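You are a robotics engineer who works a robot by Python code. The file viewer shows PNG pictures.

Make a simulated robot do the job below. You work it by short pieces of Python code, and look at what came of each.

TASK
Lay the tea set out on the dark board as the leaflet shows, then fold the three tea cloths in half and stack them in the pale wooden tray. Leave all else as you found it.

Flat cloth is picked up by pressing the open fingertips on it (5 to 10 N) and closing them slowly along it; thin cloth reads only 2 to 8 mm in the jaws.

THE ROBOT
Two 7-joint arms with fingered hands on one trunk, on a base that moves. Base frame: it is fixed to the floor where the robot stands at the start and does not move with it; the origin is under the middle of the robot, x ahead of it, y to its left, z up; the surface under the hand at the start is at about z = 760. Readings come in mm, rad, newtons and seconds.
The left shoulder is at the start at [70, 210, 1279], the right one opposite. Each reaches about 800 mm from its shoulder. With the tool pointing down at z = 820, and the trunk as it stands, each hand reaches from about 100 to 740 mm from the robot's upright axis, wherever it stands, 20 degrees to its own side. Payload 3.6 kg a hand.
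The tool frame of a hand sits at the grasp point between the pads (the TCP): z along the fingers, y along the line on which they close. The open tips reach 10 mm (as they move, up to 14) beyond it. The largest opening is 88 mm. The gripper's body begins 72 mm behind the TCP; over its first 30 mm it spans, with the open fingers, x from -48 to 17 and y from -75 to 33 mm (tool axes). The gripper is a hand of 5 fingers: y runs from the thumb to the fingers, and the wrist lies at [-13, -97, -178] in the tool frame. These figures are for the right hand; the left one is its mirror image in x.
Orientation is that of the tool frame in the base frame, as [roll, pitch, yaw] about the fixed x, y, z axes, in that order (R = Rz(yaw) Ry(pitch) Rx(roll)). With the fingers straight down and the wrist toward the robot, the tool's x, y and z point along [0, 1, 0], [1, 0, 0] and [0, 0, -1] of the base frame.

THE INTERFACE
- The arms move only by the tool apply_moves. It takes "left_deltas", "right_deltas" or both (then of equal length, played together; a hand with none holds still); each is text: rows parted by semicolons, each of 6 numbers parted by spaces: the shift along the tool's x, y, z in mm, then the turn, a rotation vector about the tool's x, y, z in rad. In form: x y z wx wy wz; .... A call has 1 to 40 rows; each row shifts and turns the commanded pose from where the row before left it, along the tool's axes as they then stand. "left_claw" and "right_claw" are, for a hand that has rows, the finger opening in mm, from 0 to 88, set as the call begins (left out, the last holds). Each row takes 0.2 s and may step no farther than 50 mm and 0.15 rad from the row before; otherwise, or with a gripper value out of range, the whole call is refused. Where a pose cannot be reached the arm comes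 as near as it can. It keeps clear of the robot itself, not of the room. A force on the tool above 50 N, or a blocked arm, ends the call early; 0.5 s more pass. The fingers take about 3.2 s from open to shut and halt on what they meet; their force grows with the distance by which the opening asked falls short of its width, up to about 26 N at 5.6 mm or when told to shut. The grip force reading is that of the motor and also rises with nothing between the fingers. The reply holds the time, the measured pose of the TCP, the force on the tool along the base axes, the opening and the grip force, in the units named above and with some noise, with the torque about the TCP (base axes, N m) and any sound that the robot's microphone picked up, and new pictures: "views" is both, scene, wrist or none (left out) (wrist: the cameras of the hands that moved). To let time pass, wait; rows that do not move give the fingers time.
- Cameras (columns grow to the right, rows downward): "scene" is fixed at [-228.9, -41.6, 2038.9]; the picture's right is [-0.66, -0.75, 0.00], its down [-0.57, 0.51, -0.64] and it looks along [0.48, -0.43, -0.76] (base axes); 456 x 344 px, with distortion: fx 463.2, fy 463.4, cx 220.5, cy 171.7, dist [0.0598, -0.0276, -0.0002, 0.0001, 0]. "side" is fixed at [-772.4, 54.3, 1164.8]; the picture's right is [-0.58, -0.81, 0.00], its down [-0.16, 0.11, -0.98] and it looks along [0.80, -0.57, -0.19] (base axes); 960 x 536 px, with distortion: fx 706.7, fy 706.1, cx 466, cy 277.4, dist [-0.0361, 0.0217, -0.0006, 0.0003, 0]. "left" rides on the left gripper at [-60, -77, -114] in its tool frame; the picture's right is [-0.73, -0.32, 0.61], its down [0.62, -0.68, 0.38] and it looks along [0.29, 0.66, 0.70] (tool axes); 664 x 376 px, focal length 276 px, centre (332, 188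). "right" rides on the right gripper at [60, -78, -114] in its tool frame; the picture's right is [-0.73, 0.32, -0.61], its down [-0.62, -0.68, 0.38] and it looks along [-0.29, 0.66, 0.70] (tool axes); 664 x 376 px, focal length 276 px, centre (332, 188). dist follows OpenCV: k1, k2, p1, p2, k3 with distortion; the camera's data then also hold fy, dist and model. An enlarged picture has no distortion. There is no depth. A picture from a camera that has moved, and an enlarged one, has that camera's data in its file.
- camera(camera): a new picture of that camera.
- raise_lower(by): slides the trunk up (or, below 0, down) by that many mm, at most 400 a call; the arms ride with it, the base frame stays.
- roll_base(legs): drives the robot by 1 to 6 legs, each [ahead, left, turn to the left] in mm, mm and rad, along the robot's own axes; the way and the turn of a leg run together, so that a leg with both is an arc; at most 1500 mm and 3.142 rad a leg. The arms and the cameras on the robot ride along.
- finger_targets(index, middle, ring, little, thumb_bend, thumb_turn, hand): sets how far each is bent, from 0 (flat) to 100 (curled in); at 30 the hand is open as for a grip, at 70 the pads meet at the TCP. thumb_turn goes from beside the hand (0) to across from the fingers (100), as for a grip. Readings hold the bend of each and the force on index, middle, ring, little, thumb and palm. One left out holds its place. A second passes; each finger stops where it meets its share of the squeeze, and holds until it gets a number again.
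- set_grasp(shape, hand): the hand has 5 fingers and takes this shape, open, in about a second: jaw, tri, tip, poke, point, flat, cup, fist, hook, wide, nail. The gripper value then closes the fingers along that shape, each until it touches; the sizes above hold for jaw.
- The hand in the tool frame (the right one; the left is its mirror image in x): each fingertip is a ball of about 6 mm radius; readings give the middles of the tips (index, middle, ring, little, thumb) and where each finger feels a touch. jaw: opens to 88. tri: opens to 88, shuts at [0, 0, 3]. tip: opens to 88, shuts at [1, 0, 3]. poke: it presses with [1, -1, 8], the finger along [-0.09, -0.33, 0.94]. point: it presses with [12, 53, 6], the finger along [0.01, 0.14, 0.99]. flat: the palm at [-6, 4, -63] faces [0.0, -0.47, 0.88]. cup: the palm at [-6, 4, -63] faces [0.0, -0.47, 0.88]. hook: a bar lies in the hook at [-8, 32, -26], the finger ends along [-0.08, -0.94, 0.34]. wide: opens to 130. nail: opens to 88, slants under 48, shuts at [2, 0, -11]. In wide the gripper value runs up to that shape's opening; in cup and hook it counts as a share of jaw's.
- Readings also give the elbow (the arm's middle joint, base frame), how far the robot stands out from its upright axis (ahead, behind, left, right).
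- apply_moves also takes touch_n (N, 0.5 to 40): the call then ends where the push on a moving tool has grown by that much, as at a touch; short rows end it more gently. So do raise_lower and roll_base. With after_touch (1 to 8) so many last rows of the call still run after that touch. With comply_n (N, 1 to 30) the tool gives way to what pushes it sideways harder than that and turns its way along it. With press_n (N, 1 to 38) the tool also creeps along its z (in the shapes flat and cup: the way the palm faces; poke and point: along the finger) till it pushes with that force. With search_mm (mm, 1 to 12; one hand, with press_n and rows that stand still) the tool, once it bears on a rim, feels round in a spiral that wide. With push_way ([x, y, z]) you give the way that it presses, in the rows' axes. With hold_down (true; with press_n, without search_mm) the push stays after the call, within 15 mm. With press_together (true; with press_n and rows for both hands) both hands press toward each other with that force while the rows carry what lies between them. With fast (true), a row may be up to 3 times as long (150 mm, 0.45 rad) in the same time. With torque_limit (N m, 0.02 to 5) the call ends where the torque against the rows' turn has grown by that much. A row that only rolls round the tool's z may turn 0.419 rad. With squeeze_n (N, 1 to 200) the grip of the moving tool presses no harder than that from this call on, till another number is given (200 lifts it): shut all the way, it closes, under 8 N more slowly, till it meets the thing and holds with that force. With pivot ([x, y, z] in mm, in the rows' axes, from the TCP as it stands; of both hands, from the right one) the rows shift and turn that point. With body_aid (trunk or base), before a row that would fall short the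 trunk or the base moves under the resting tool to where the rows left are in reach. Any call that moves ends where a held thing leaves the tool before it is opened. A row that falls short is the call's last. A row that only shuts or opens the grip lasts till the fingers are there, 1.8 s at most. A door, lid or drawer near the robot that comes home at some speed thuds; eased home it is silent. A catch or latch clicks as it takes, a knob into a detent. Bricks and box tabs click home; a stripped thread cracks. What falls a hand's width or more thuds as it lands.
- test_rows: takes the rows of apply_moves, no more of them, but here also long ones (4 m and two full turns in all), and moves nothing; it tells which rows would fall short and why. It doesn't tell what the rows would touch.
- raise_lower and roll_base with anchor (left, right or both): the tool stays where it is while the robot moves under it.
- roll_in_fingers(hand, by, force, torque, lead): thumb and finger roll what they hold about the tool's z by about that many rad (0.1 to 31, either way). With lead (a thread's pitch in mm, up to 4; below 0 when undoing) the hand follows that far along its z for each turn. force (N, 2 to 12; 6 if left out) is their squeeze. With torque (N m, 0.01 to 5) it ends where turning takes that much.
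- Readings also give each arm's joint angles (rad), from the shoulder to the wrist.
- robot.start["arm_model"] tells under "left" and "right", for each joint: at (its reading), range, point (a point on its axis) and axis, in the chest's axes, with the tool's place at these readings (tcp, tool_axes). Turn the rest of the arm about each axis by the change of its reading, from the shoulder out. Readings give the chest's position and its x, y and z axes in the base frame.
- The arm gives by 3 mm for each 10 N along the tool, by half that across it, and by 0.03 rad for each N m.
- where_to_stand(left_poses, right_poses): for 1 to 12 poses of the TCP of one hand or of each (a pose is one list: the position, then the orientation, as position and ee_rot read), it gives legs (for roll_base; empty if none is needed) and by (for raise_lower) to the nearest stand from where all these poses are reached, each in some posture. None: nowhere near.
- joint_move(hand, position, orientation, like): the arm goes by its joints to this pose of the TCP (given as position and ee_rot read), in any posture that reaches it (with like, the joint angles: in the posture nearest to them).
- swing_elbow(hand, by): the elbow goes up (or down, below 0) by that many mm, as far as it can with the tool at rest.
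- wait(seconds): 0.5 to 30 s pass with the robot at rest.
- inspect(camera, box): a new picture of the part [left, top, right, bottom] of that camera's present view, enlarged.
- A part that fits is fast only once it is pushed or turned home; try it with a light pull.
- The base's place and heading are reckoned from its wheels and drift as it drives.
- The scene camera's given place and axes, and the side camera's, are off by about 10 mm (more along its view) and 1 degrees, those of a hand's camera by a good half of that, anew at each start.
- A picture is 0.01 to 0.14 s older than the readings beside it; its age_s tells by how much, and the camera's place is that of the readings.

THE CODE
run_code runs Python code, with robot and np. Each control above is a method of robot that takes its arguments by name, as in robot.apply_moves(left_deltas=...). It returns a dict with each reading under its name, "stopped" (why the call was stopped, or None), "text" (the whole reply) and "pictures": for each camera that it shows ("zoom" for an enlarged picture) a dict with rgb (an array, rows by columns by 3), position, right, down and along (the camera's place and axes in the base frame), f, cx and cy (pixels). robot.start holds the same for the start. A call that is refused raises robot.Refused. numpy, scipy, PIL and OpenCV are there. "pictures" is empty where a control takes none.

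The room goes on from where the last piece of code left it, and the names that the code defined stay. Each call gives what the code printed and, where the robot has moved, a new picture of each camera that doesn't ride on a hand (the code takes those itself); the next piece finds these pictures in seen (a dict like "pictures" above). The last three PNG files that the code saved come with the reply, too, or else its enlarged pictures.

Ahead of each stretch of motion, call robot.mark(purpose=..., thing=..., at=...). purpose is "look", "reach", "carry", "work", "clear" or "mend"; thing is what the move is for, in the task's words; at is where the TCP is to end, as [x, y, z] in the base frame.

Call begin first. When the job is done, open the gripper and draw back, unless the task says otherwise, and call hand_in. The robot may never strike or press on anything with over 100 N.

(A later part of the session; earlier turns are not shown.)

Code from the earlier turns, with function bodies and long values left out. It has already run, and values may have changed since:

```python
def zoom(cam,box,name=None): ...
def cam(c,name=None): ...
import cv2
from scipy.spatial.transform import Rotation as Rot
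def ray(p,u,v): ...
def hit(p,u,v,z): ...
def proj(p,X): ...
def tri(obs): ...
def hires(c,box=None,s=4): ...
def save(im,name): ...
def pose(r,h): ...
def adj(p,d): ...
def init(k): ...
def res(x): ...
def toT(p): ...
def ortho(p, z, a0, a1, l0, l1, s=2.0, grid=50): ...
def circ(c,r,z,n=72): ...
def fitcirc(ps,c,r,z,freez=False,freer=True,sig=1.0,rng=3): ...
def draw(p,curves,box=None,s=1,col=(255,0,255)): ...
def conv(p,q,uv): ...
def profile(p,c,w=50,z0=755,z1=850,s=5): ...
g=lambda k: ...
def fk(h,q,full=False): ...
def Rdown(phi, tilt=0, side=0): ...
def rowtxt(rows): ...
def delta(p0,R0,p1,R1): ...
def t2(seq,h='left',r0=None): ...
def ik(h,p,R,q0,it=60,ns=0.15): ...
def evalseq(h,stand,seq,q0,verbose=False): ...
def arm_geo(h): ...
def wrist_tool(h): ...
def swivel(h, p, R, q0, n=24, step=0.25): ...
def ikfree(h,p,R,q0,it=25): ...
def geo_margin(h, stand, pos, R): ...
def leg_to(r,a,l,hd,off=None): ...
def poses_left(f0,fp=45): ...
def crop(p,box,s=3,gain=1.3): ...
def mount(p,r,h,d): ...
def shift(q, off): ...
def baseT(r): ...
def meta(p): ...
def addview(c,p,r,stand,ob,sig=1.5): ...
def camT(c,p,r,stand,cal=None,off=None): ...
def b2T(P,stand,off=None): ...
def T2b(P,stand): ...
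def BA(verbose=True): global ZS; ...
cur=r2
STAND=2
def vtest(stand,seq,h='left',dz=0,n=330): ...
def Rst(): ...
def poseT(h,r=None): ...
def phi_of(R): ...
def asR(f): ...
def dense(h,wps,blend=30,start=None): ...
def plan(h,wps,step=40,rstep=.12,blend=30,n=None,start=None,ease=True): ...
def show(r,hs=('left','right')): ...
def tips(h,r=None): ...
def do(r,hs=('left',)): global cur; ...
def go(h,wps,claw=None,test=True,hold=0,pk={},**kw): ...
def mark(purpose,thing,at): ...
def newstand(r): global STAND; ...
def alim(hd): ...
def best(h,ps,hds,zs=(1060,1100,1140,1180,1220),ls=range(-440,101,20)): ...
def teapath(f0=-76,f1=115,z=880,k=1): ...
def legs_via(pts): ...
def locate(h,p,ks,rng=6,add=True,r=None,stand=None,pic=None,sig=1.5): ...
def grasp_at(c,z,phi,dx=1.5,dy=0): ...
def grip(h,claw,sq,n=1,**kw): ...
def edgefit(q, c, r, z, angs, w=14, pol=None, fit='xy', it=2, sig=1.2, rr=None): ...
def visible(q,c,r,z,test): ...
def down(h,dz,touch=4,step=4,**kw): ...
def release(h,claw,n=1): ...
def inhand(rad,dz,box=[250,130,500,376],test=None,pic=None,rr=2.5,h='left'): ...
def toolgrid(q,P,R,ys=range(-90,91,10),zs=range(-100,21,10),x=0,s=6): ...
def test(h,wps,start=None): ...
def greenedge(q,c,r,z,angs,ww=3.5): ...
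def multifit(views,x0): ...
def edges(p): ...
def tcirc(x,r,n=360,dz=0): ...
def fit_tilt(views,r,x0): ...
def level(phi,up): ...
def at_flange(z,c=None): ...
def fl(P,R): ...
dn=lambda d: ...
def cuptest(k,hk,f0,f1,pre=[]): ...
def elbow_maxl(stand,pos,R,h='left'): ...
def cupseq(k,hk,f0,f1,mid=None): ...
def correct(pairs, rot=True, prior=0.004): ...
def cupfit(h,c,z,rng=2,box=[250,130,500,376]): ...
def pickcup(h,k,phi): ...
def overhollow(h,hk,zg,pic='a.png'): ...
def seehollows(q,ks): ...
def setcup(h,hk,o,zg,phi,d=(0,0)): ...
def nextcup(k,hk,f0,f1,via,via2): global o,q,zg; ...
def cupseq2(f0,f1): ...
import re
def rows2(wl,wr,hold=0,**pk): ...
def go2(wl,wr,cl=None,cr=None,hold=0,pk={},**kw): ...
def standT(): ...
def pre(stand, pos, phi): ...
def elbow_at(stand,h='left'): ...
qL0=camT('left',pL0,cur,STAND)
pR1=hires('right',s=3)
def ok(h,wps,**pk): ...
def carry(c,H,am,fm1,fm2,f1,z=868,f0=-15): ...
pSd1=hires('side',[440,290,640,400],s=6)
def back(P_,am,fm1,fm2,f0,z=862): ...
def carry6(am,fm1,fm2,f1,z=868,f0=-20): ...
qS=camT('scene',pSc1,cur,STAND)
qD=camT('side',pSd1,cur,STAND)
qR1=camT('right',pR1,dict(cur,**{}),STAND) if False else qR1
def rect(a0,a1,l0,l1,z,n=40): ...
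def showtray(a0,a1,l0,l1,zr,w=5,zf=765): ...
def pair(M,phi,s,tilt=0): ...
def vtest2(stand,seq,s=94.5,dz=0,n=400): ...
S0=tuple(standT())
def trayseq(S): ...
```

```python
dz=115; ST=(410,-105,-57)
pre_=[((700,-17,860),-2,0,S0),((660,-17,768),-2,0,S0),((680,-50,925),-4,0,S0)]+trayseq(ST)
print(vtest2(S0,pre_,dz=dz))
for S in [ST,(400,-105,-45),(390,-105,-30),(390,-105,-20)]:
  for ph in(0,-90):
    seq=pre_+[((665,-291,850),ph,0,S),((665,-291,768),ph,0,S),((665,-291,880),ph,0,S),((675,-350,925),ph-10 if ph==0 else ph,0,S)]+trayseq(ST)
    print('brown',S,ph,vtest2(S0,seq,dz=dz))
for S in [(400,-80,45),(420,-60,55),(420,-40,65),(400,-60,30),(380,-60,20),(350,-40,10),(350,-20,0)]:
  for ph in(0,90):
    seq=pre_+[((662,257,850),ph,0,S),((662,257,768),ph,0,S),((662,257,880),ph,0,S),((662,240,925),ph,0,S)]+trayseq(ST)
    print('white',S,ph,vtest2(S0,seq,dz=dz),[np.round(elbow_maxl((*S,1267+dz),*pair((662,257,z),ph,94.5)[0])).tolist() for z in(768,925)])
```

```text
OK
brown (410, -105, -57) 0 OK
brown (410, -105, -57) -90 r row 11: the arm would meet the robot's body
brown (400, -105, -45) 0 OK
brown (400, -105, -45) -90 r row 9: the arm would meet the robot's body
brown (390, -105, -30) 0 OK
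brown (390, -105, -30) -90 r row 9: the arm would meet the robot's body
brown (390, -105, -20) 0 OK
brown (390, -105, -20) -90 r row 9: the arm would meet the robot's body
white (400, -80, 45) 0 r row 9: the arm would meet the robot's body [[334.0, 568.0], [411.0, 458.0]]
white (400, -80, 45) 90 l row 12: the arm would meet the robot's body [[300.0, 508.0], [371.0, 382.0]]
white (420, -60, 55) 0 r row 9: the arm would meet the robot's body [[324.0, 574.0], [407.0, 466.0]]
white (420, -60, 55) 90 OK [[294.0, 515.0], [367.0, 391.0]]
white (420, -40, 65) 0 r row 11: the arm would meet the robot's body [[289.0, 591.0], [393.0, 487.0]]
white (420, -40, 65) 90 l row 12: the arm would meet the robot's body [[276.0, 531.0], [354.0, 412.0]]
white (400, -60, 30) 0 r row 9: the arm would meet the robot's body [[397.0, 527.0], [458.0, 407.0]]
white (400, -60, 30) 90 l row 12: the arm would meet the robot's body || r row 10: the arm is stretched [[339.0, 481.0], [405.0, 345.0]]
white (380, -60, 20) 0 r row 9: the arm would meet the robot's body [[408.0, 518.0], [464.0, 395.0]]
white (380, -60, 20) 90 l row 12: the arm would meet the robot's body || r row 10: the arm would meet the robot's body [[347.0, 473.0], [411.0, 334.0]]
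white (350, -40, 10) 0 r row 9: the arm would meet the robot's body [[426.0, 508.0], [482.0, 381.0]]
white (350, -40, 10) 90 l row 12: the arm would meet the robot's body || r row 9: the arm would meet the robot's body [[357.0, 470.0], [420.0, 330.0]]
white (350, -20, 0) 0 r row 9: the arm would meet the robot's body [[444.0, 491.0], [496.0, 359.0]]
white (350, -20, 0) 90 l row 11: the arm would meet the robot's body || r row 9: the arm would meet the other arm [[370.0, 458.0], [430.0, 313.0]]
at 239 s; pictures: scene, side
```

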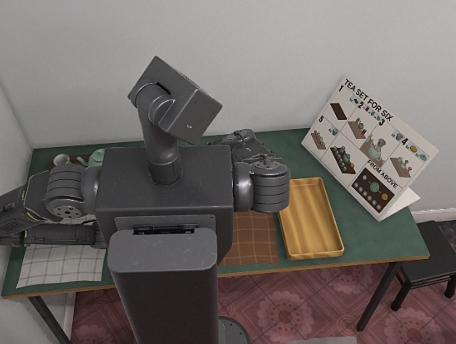

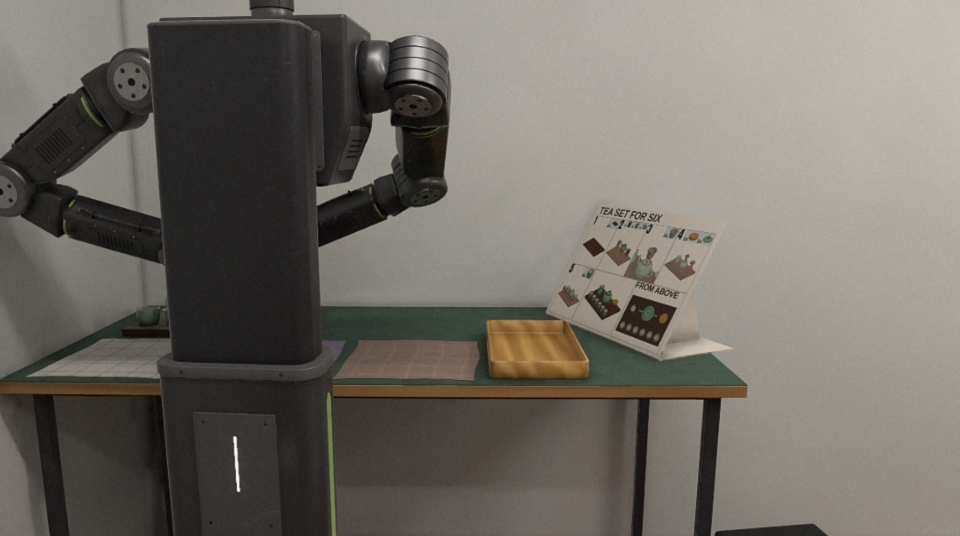

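```python
P_,R_=poseT('right'); mark('clear','cup',P_+[0,0,115]); release('right',62)
do(robot.raise_lower(by=115),('left','right'))
pL3=hires('left',s=3); qL3=camT('left',pL3,cur,STAND); pR3=hires('right',s=3); qR3=camT('right',pR3,cur,STAND)
save(ortho(qL3,761,500,820,-200,420,s=2.2),'a.png'); save(cv2.resize(pR3['rgb'],None,fx=.7,fy=.7,interpolation=cv2.INTER_AREA),'b.png'); save(cv2.resize(pL3['rgb'],None,fx=.7,fy=.7,interpolation=cv2.INTER_AREA),'c.png')
```

```text
t 240.3 stopped None base [ 385.6 -105.7] -4.5 chest z 1267.0
  right [854.8  -0.5 806.5] phi 22.2 z [-0.001, -0.001] F [-0.5  0.3 -0.3] w 62.8 gf 0.1 ff [0.1, 0.0, 0.1, 0.1, 0.0, 0.1] elbow [ 705.9 -307.5 1108. ] q [1.05, -0.02, -1.89, 1.31, 0.42, -0.95, 1.4]
  > left_mean force: [-2.66, 0.58, -1.77]
  > right_mean force: [-0.23, 0.45, -0.04]
  > right joints allow a turn about the tool's z of: [0.873, -0.698]
t 242.2 stopped None base [ 385.6 -105.7] -4.5 chest z 1382.5
  left [636.5  74.7 928.7] phi -0.1 z [-0.002, 0.007] F [-1.9 -0.9 -1.3] w 40.2 gf 0.0 ff [0.0, 0.0, 0.1, 0.0, 0.1, 0.1] elbow [ 519.9  354.  1220. ] q [0.14, 1.1, -1.47, 2.36, -0.43, -1.32, 1.72]
  right [854.6  -0.2 921. ] phi 22.2 z [-0.001, -0.001] F [ 0.3 -0.3 -0.5] w 62.8 gf 0.0 ff [0.0, 0.1, 0.0, 0.0, 0.1, 0.1] elbow [ 705.1 -308.1 1223. ] q [1.05, -0.02, -1.89, 1.31, 0.41, -0.95, 1.4]
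at 242 s; pictures: scene, side, a.png, b.png, c.png
```

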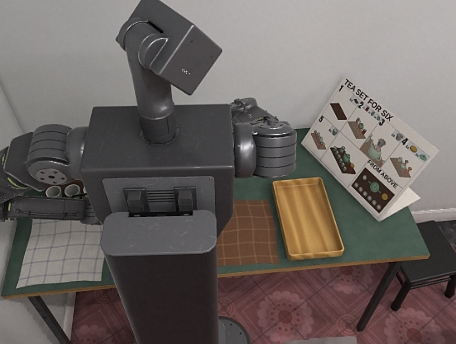

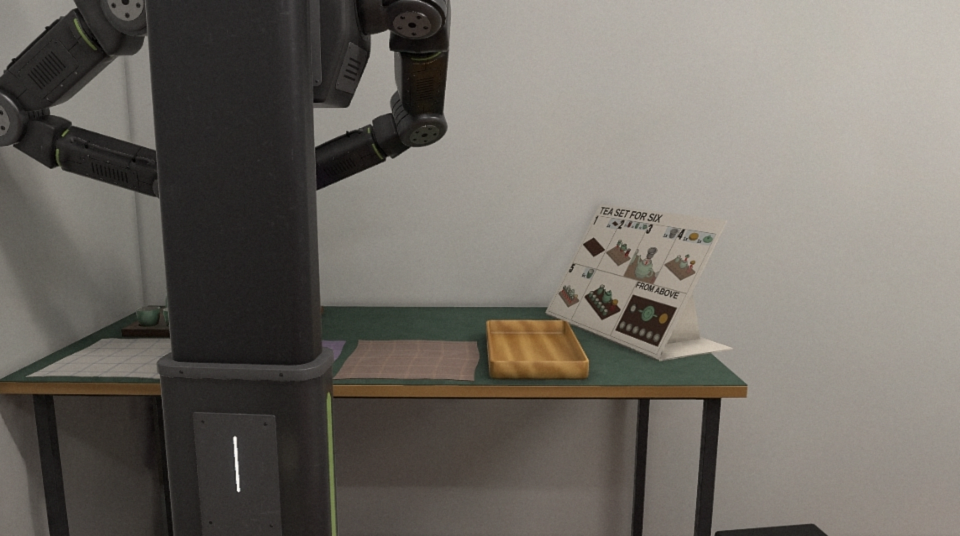

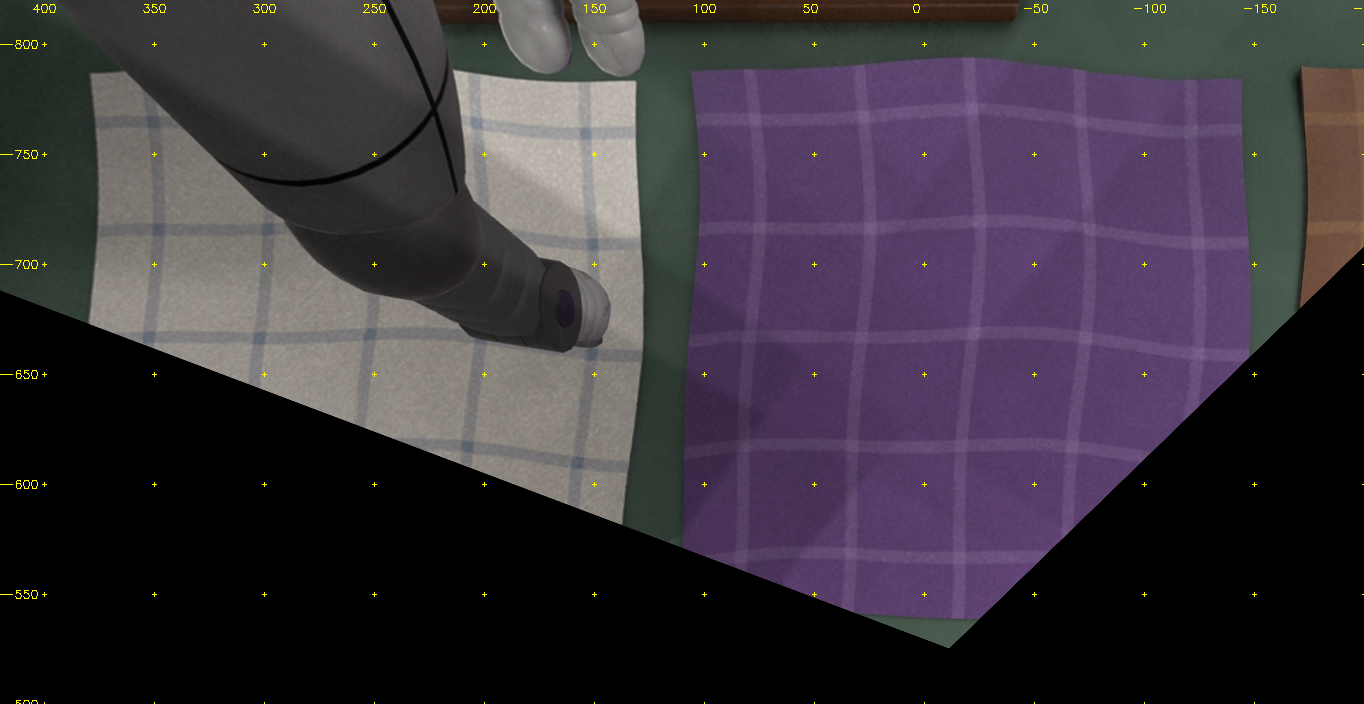

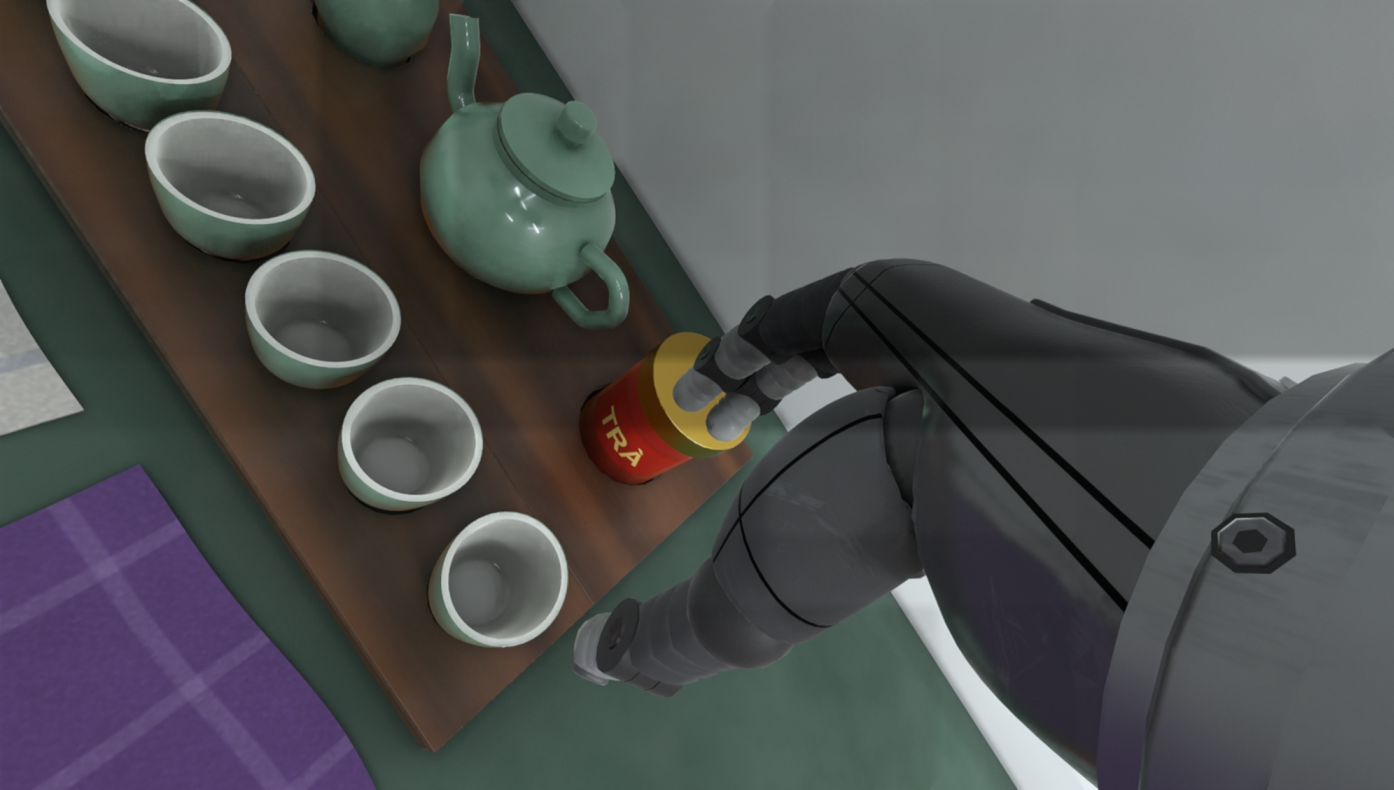

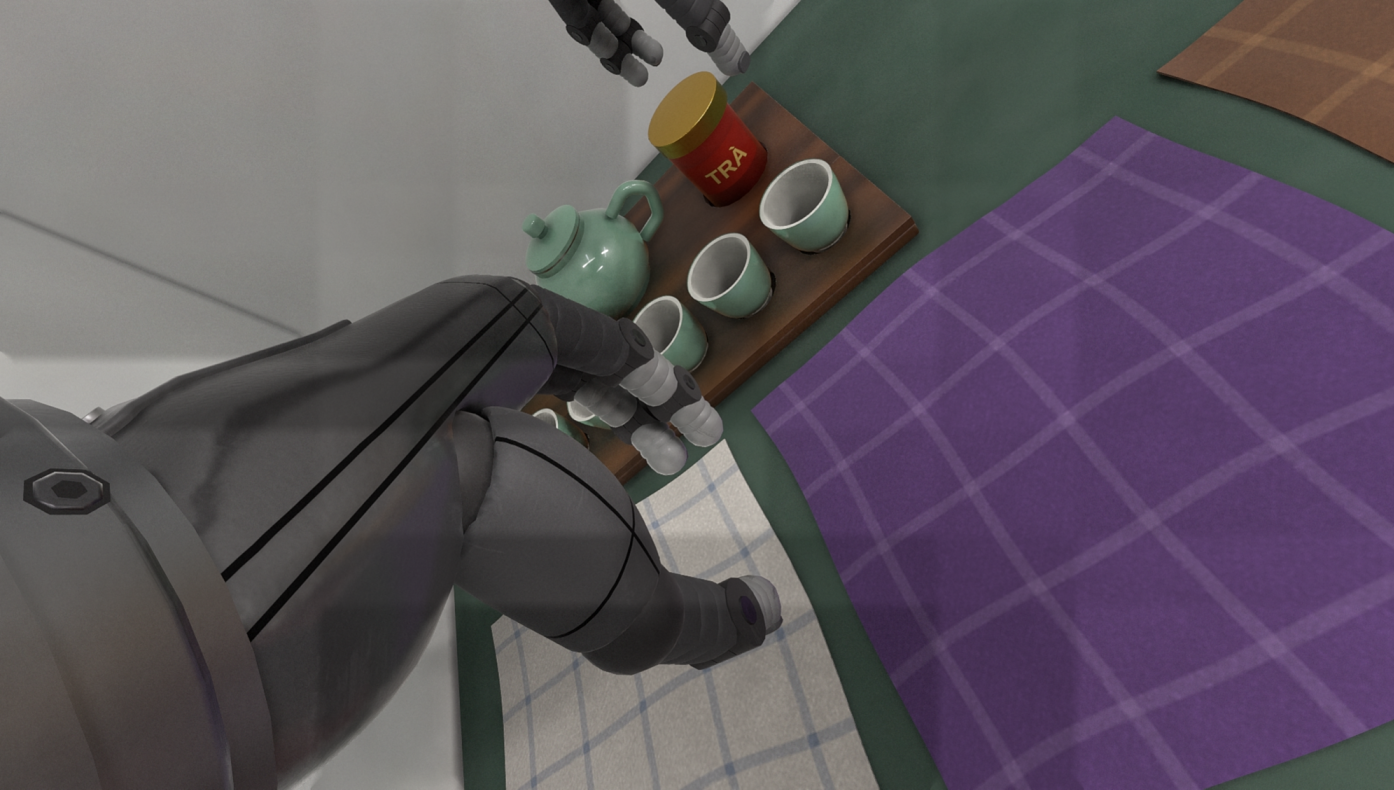

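```python
Mp=np.array([661,-20.2]); php=-1.8; sp=97.
L,R=pair((*Mp,778),php,sp,1); L2,R2=pair((*Mp,815),php,sp,1); print(L[0],R[0])
mark('reach','purple tea cloth',(*R[0][:2],770))
go2([L2,L],[((760,-90,890),8),R2,R],cl=42,cr=42,pk=dict(blend=25))
def both(s=2,names=('a.png','b.png'),k=1.):
    out=[]
    for h,n in zip(('left','right'),names):
        p=hires(h,s=s); out.append(camT(h,p,cur,STAND)); save(p['rgb'] if k==1 else cv2.resize(p['rgb'],None,fx=k,fy=k,interpolation=cv2.INTER_AREA),n)
    return out
def tipsT(h):
    P,R=poseT(h); return P+tips(h)@R.T
ql,qr=both()
print(tipsT('left')[[0,1,4]],tipsT('right')[[0,1,4]])
save(np.hstack([ortho(ql,761,560,800,-20,130,s=3),ortho(qr,761,560,800,-190,-20,s=3)]),'c.png')
```

```text
[664.   76.8 778. ] [ 658.  -117.2  778. ]
t 245.6 stopped None base [ 385.6 -105.7] -4.5 chest z 1382.2
  left [664.5  75.8 778.8] phi -2.0 z [0.018, 0.001] F [-2.9 -0.6 -0.9] w 41.6 gf 0.0 ff [0.0, 0.0, 0.0, 0.0, 0.1, 0.0] elbow [ 522.8  300.6 1156. ] q [0.13, 0.83, -1.46, 1.71, -0.57, -0.96, 1.89]
  right [ 658.7 -116.4  777.5] phi -1.9 z [0.02, -0.001] F [-0.1 -0.5  1.1] w 42.6 gf 0.0 ff [0.0, 0.0, 0.1, 0.0, 0.0, 0.0] elbow [ 580.1 -372.5 1111. ] q [0.52, 0.22, -1.98, 1.46, -0.24, -1.3, 2.01]
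  > left joints allow a turn about the tool's z of: [5.236, -1.571]
  > right joints allow a turn about the tool's z of: [0.175, -3.491]
[[691.   67.9 776.3]
 [691.9  81.6 776.8]
 [637.5  76.6 776.3]] [[ 686.2 -110.4  775.2]
 [ 685.5 -125.2  774.5]
 [ 630.8 -115.2  775.5]]
at 246 s; pictures: scene, side, a.png, b.png, c.png
```

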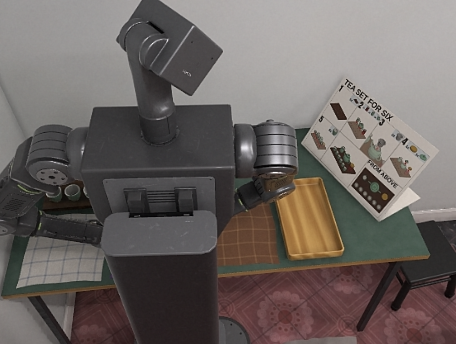

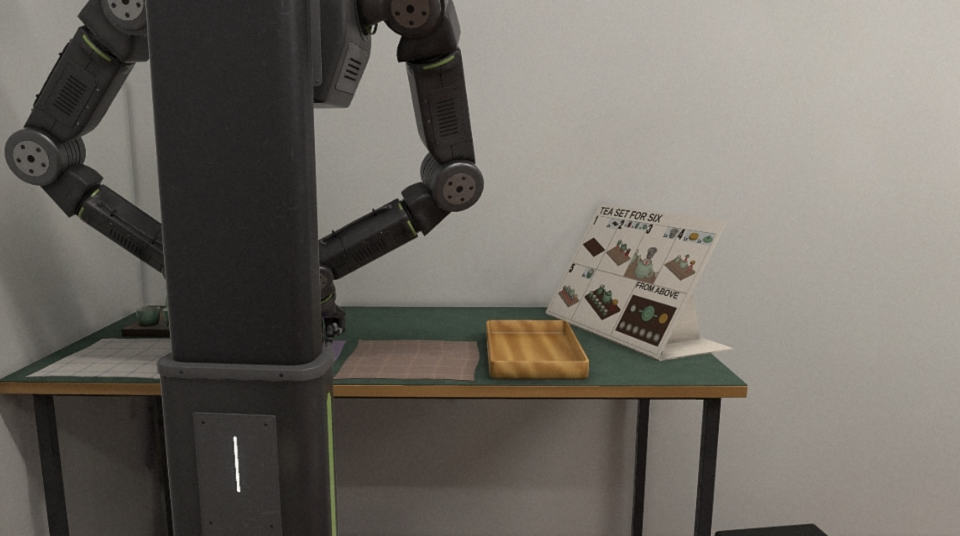

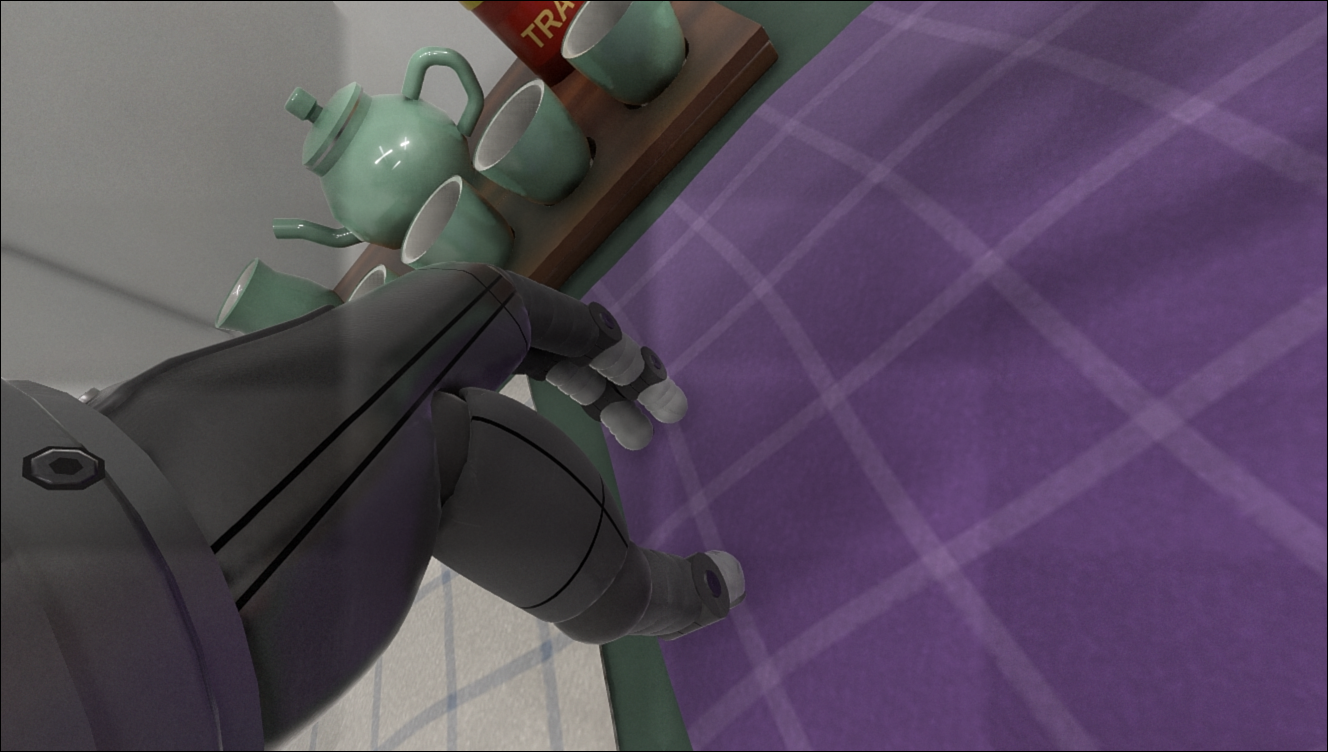

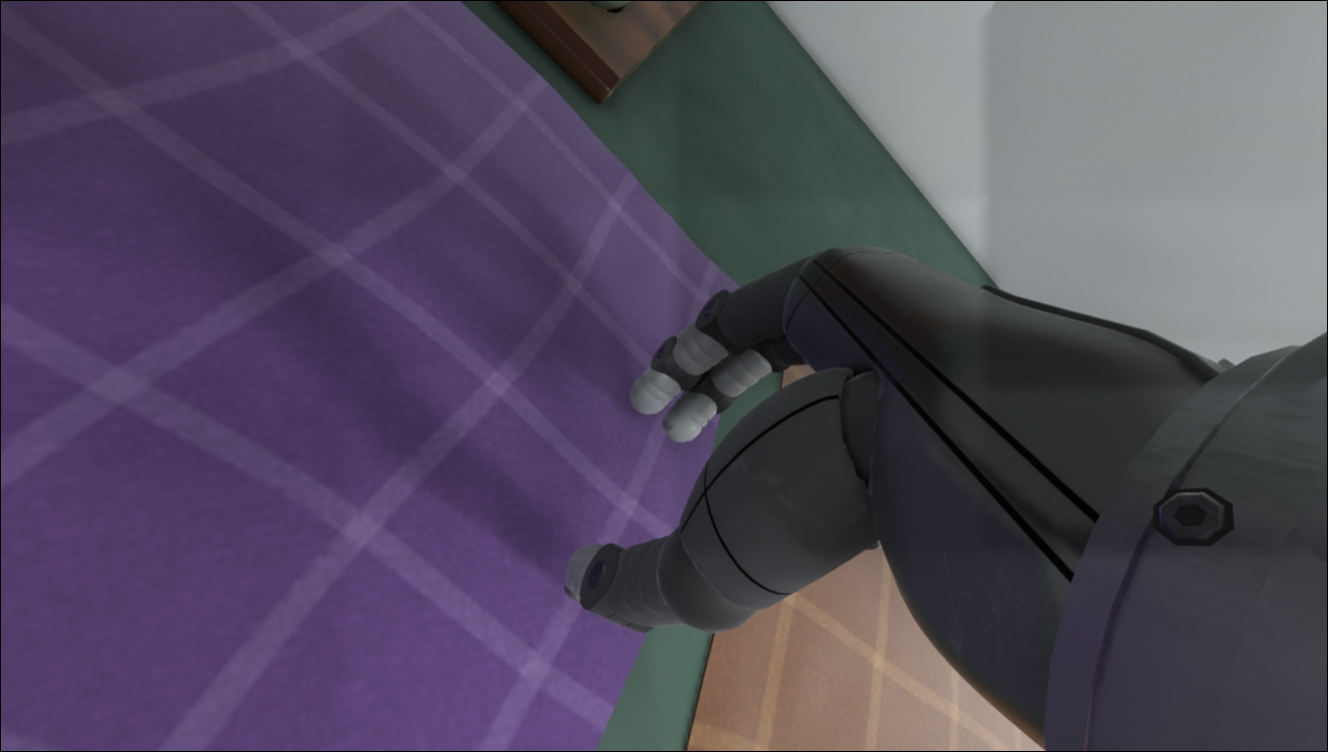

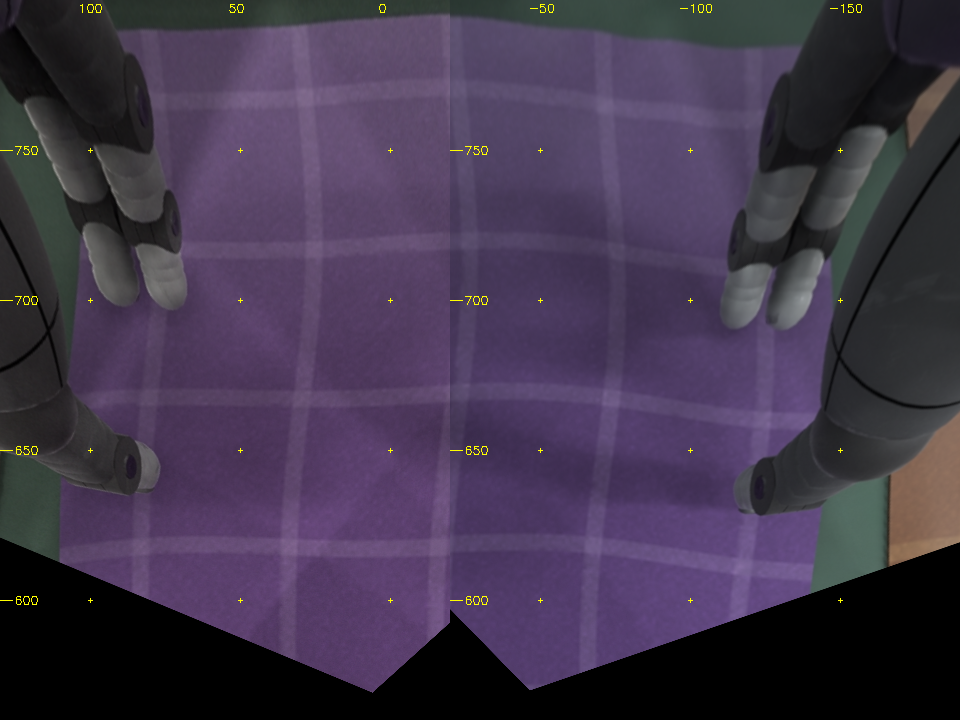

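```python
mark('work','purple tea cloth',(*R[0][:2],769))
Z=np.zeros(6)
rows=rowtxt([np.array([0,0,3.,0,0,0])]*2+[Z]*4)
do(robot.apply_moves(left_deltas=rows,right_deltas=rows,press_n=7),('left','right'))
print(tipsT('left')[[0,1,4]],tipsT('right')[[0,1,4]])
```

```text
t 246.9 stopped None base [ 385.6 -105.7] -4.5 chest z 1382.4
  left [663.9  74.7 770.4] phi -1.9 z [0.013, 0.002] F [-1.4 -0.8  9.3] w 42.1 gf 0.0 ff [0.0, 0.0, 0.1, 0.0, 0.0, 0.0] elbow [ 521.9  295.  1152. ] q [0.13, 0.81, -1.46, 1.67, -0.57, -0.94, 1.9]
  right [ 658.5 -115.6  770.5] phi -1.8 z [0.016, 0.002] F [-0.7 -0.4  8.1] w 42.8 gf 0.1 ff [0.0, 0.1, 0.1, 0.0, 0.1, 0.0] elbow [ 577.2 -368.5 1109. ] q [0.51, 0.2, -1.98, 1.42, -0.25, -1.28, 2.01]
  > left_mean force: [-1.75, 1.28, 8.8]
  > right_mean force: [-0.15, 0.2, 3.3]
  > left joints allow a turn about the tool's z of: [5.585, -1.571]
  > right joints allow a turn about the tool's z of: [0.698, -3.491]
[[690.4  66.9 767.7]
 [691.3  80.6 768.3]
 [636.8  76.6 767.2]] [[ 686.1 -109.4  768.1]
 [ 685.4 -124.2  767.4]
 [ 630.7 -114.4  768.6]]
at 247 s; pictures: scene, side
```

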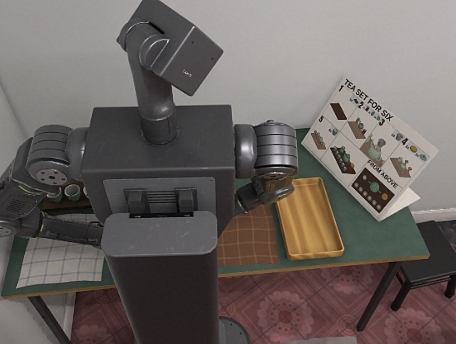

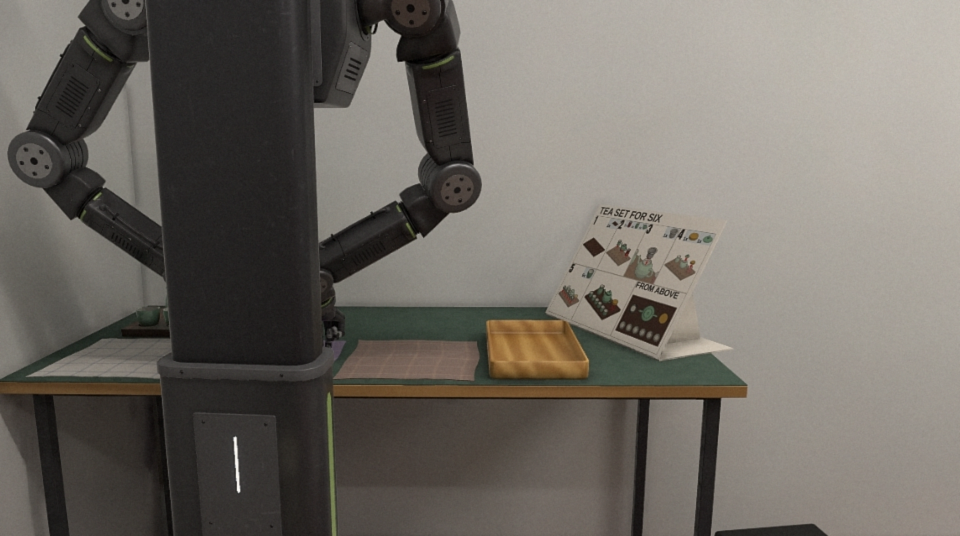

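```python
rows=rowtxt([Z]*9)
do(robot.apply_moves(left_deltas=rows,right_deltas=rows,left_claw=0,right_claw=0,press_n=7,squeeze_n=200),('left','right'))
print(tipsT('left')[[0,1,4]],tipsT('right')[[0,1,4]])
ql,qr=both()
```

```text
t 249.8 stopped stopped in row 1 (left hand): the held thing left the tool; the commanded pose is now the measured one base [ 385.4 -105.7] -4.5 chest z 1382.3
  left [663.4  74.7 769.8] phi -2.0 z [0.018, -0.001] F [-4.7 -0.3  5.6] w 0.0 gf 0.0 ff [0.0, 0.0, 0.0, 0.0, 0.0, 0.0] elbow [ 521.1  294.4 1151. ] q [0.12, 0.8, -1.46, 1.67, -0.58, -0.94, 1.9]
  right [ 658.5 -114.3  770.8] phi -1.8 z [0.021, -0.001] F [-0.4 -0.7  5.2] w 0.0 gf 25.8 ff [0.0, 0.0, 0.1, 0.0, 0.0, 0.1] elbow [ 576.6 -367.7 1109. ] q [0.5, 0.2, -1.97, 1.42, -0.25, -1.28, 2.01]
  > left joints allow a turn about the tool's z of: [5.585, -1.571]
  > right joints allow a turn about the tool's z of: [0.698, -3.491]
  > stopped in row 1 (left hand): the held thing left the tool; the commanded pose is now the measured one
[[662.8  67.  766.9]
 [656.4  82.7 769.5]
 [658.4  73.7 767.5]] [[ 653.  -107.7  769.9]
 [ 659.9 -122.7  769.5]
 [ 657.8 -114.4  772.4]]
at 260 s; pictures: scene, side, a.png, b.png
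```

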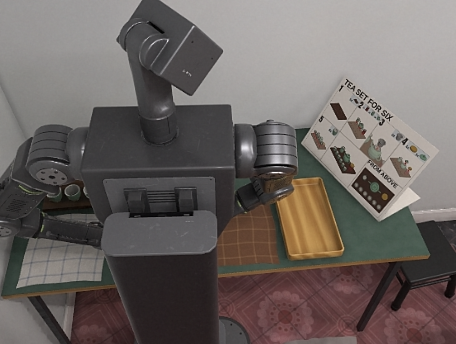

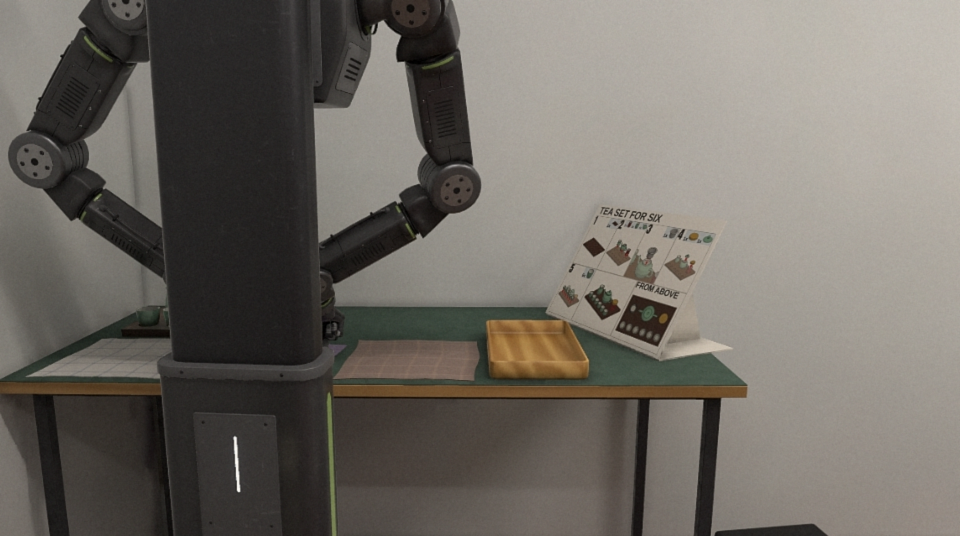

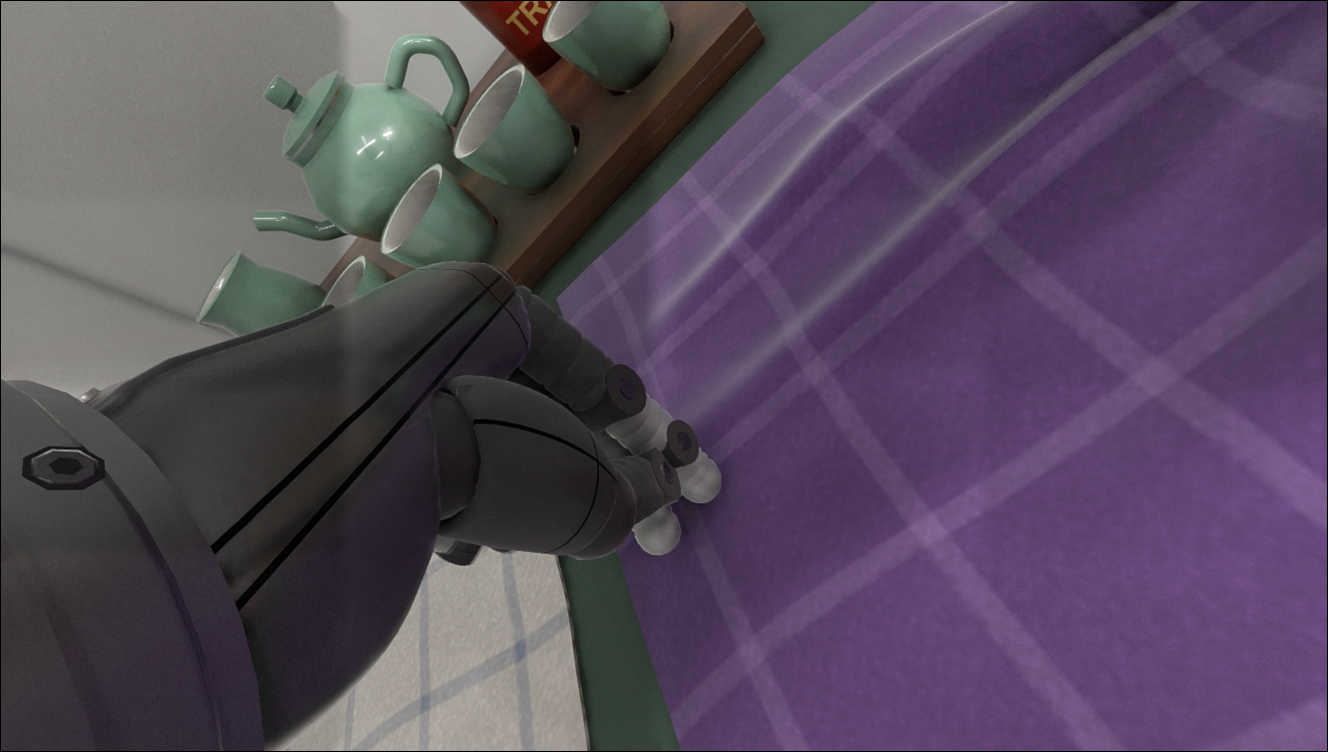

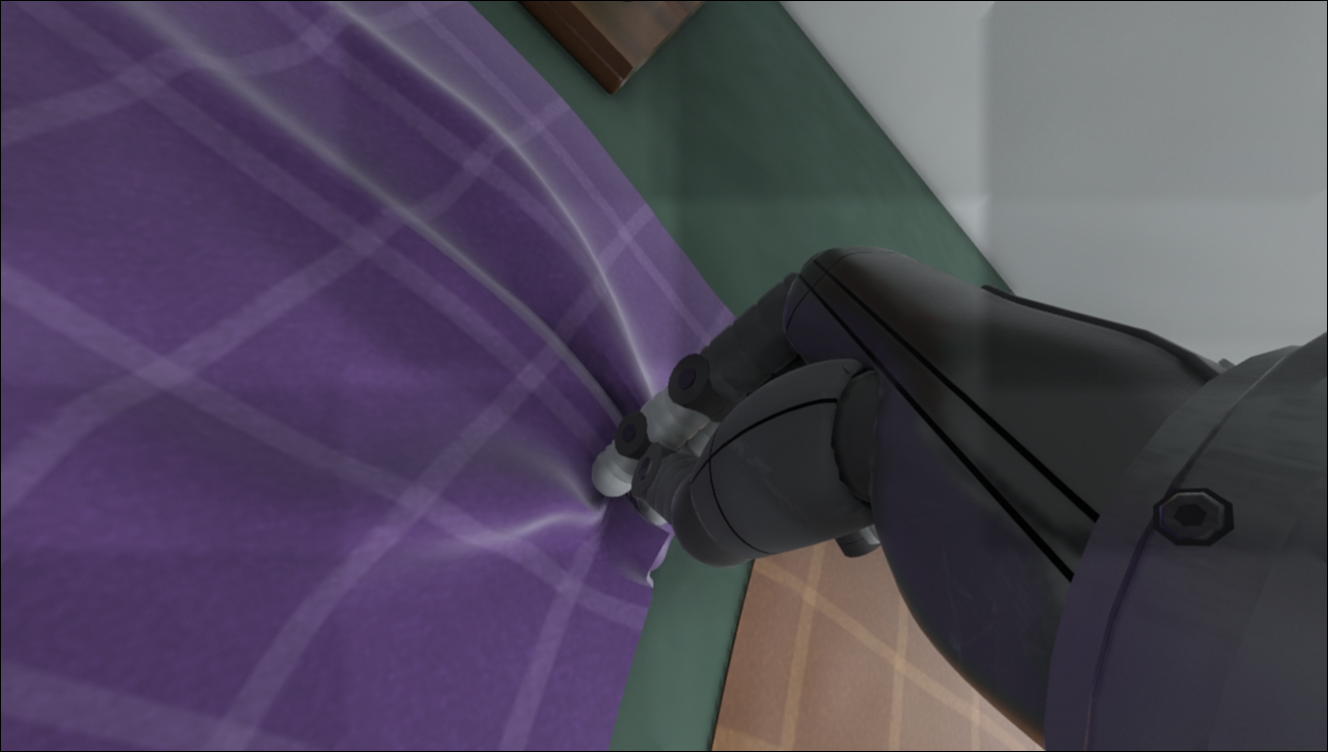

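```python
print(cur['text'])
save(np.hstack([ortho(ql,761,540,810,-20,130,s=3),ortho(qr,761,540,810,-190,-20,s=3)]),'a.png')
p=zoom('right',[250,180,400,320]); save(p['rgb'],'b.png')
p=zoom('left',[270,180,420,320]); save(p['rgb'],'c.png')
```

```text
time_s: 249.8
left_position: [581.5, -325.4, 769.8]
left_ee_rot: [3.124, 0.0, 0.909]
left_force: [-4.0, 2.5, 5.6]
left_torque: [-0.04, -0.26, 0.05]
left_grip_width: 0.0
left_gripper_force: 0.0
left_shape: tri
left_bend: [71.0, 74.0, 95.0, 96.0, 70.0, 100.0]
left_finger forces: [0.0, 0.0, 0.0, 0.0, 0.0, 0.0]
left_fingertips: [[-7.7, -0.3, 2.9], [7.8, -7.2, 0.2], [22.1, -6.1, -47.1], [29.8, -7.0, -52.0], [-1.1, -5.0, 2.2]]
left_joint angles: [0.122, 0.803, -1.459, 1.667, -0.585, -0.941, 1.901]
left_elbow: [595.0, -64.0, 1151.0]
right_position: [466.8, -475.7, 770.8]
right_ee_rot: [3.121, 0.0, 0.913]
right_force: [-0.7, -0.3, 5.2]
right_torque: [-0.03, -0.08, 0.01]
right_grip_width: 0.0
right_gripper_force: 25.8
right_shape: tri
right_bend: [73.0, 72.0, 100.0, 100.0, 67.0, 100.0]
right_finger forces: [0.0, 0.0, 0.1, 0.0, 0.0, 0.1]
right_fingertips: [[6.5, -5.7, 0.8], [-8.3, 1.7, 1.3], [-20.8, -5.8, -54.1], [-30.1, -6.0, -58.5], [-0.1, -0.7, -1.6]]
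right_joint angles: [0.503, 0.201, -1.974, 1.417, -0.251, -1.278, 2.009]
right_elbow: [252.0, -633.0, 1109.0]
left joints allow a turn about the tool's z of: [5.585, -1.571]
right joints allow a turn about the tool's z of: [0.698, -3.491]
trunk travel left (down, up): [-918.0, 22.0]
robot x, y, heading: [250.6, -308.7, -0.703]
stands out: [310.0, 270.0, 480.0, 320.0]
chest position: [253.1, -310.9, 1382.3]
chest axes: [[0.763, -0.6464, 0.0], [0.6464, 0.763, -0.001], [0.0006, 0.0007, 1.0]]
stops so far: 3
stopped in row 1 (left hand): the held thing left the tool; the commanded pose is now the measured one
at 263 s; pictures: a.png, b.png, c.png
```

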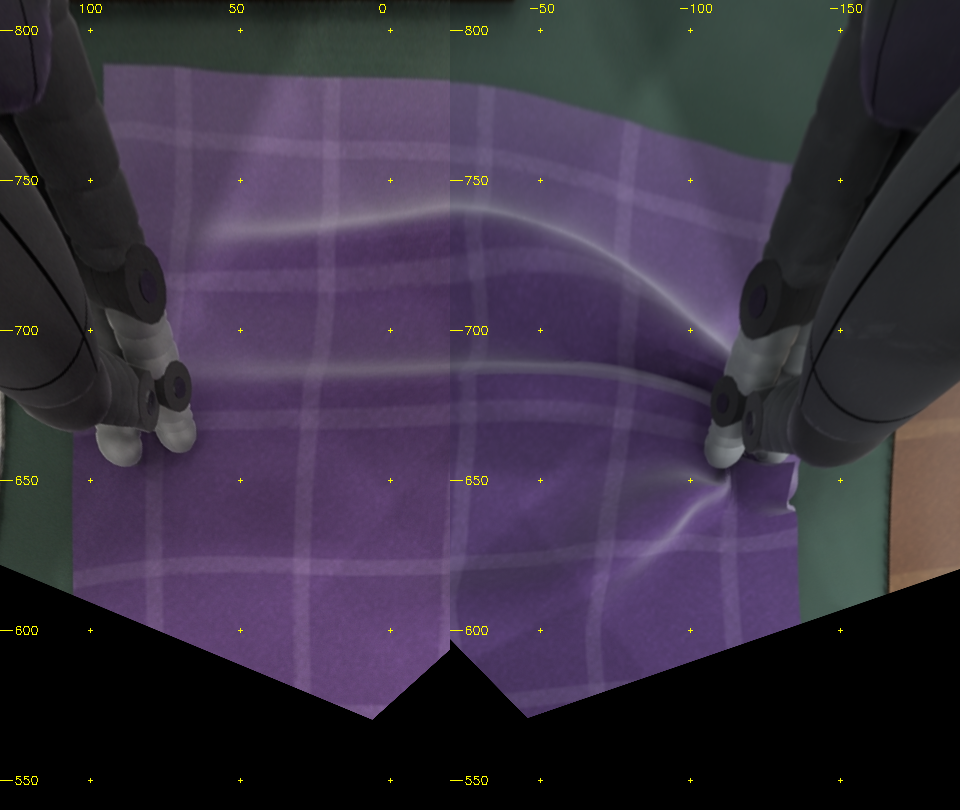

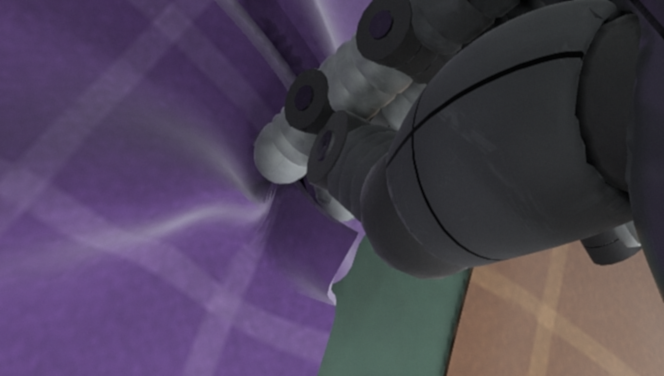

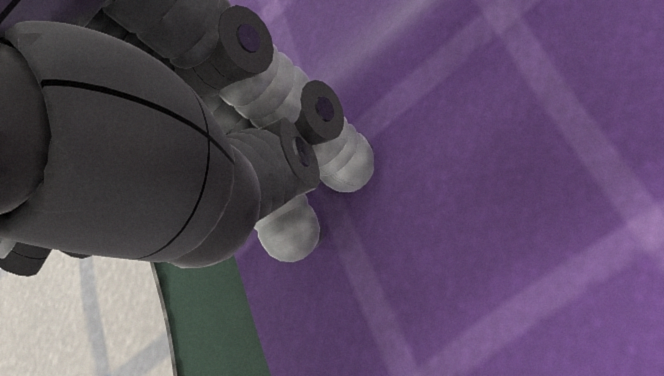

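```python
mark('mend','purple tea cloth',(665.5,76,770))
Rl=Rdown(php,1.3)
go('left',[((664.5,75.5,780),Rl)],claw=46,hold=6,pk=dict(step=6,ease=False))
p=hires('left',[200,60,664,376],s=2); q=camT('left',p,cur,STAND); save(p['rgb'],'a.png'); save(ortho(q,761,540,810,-20,130,s=3),'b.png'); print(tipsT('left')[[0,1,4]])
```

```text
t 265.2 stopped None base [ 385.6 -105.7] -4.5 chest z 1382.2
  left [665.5  75.6 778.2] phi -1.9 z [0.025, 0.001] F [-1.8 -0.4 -1.5] w 45.8 gf 0.1 ff [0.1, 0.0, 0.0, 0.1, 0.0, 0.1] elbow [ 521.2  299.4 1155. ] q [0.12, 0.82, -1.45, 1.7, -0.58, -0.96, 1.89]
  > left_mean force: [-1.93, 0.92, -1.68]
  > right_mean force: [-0.04, -0.06, 1.78]
  > left joints allow a turn about the tool's z of: [5.236, -1.571]
[[693.6  66.8 775.8]
 [694.7  81.9 775.1]
 [635.4  75.5 774.4]]
at 265 s; pictures: scene, side, a.png, b.png
```

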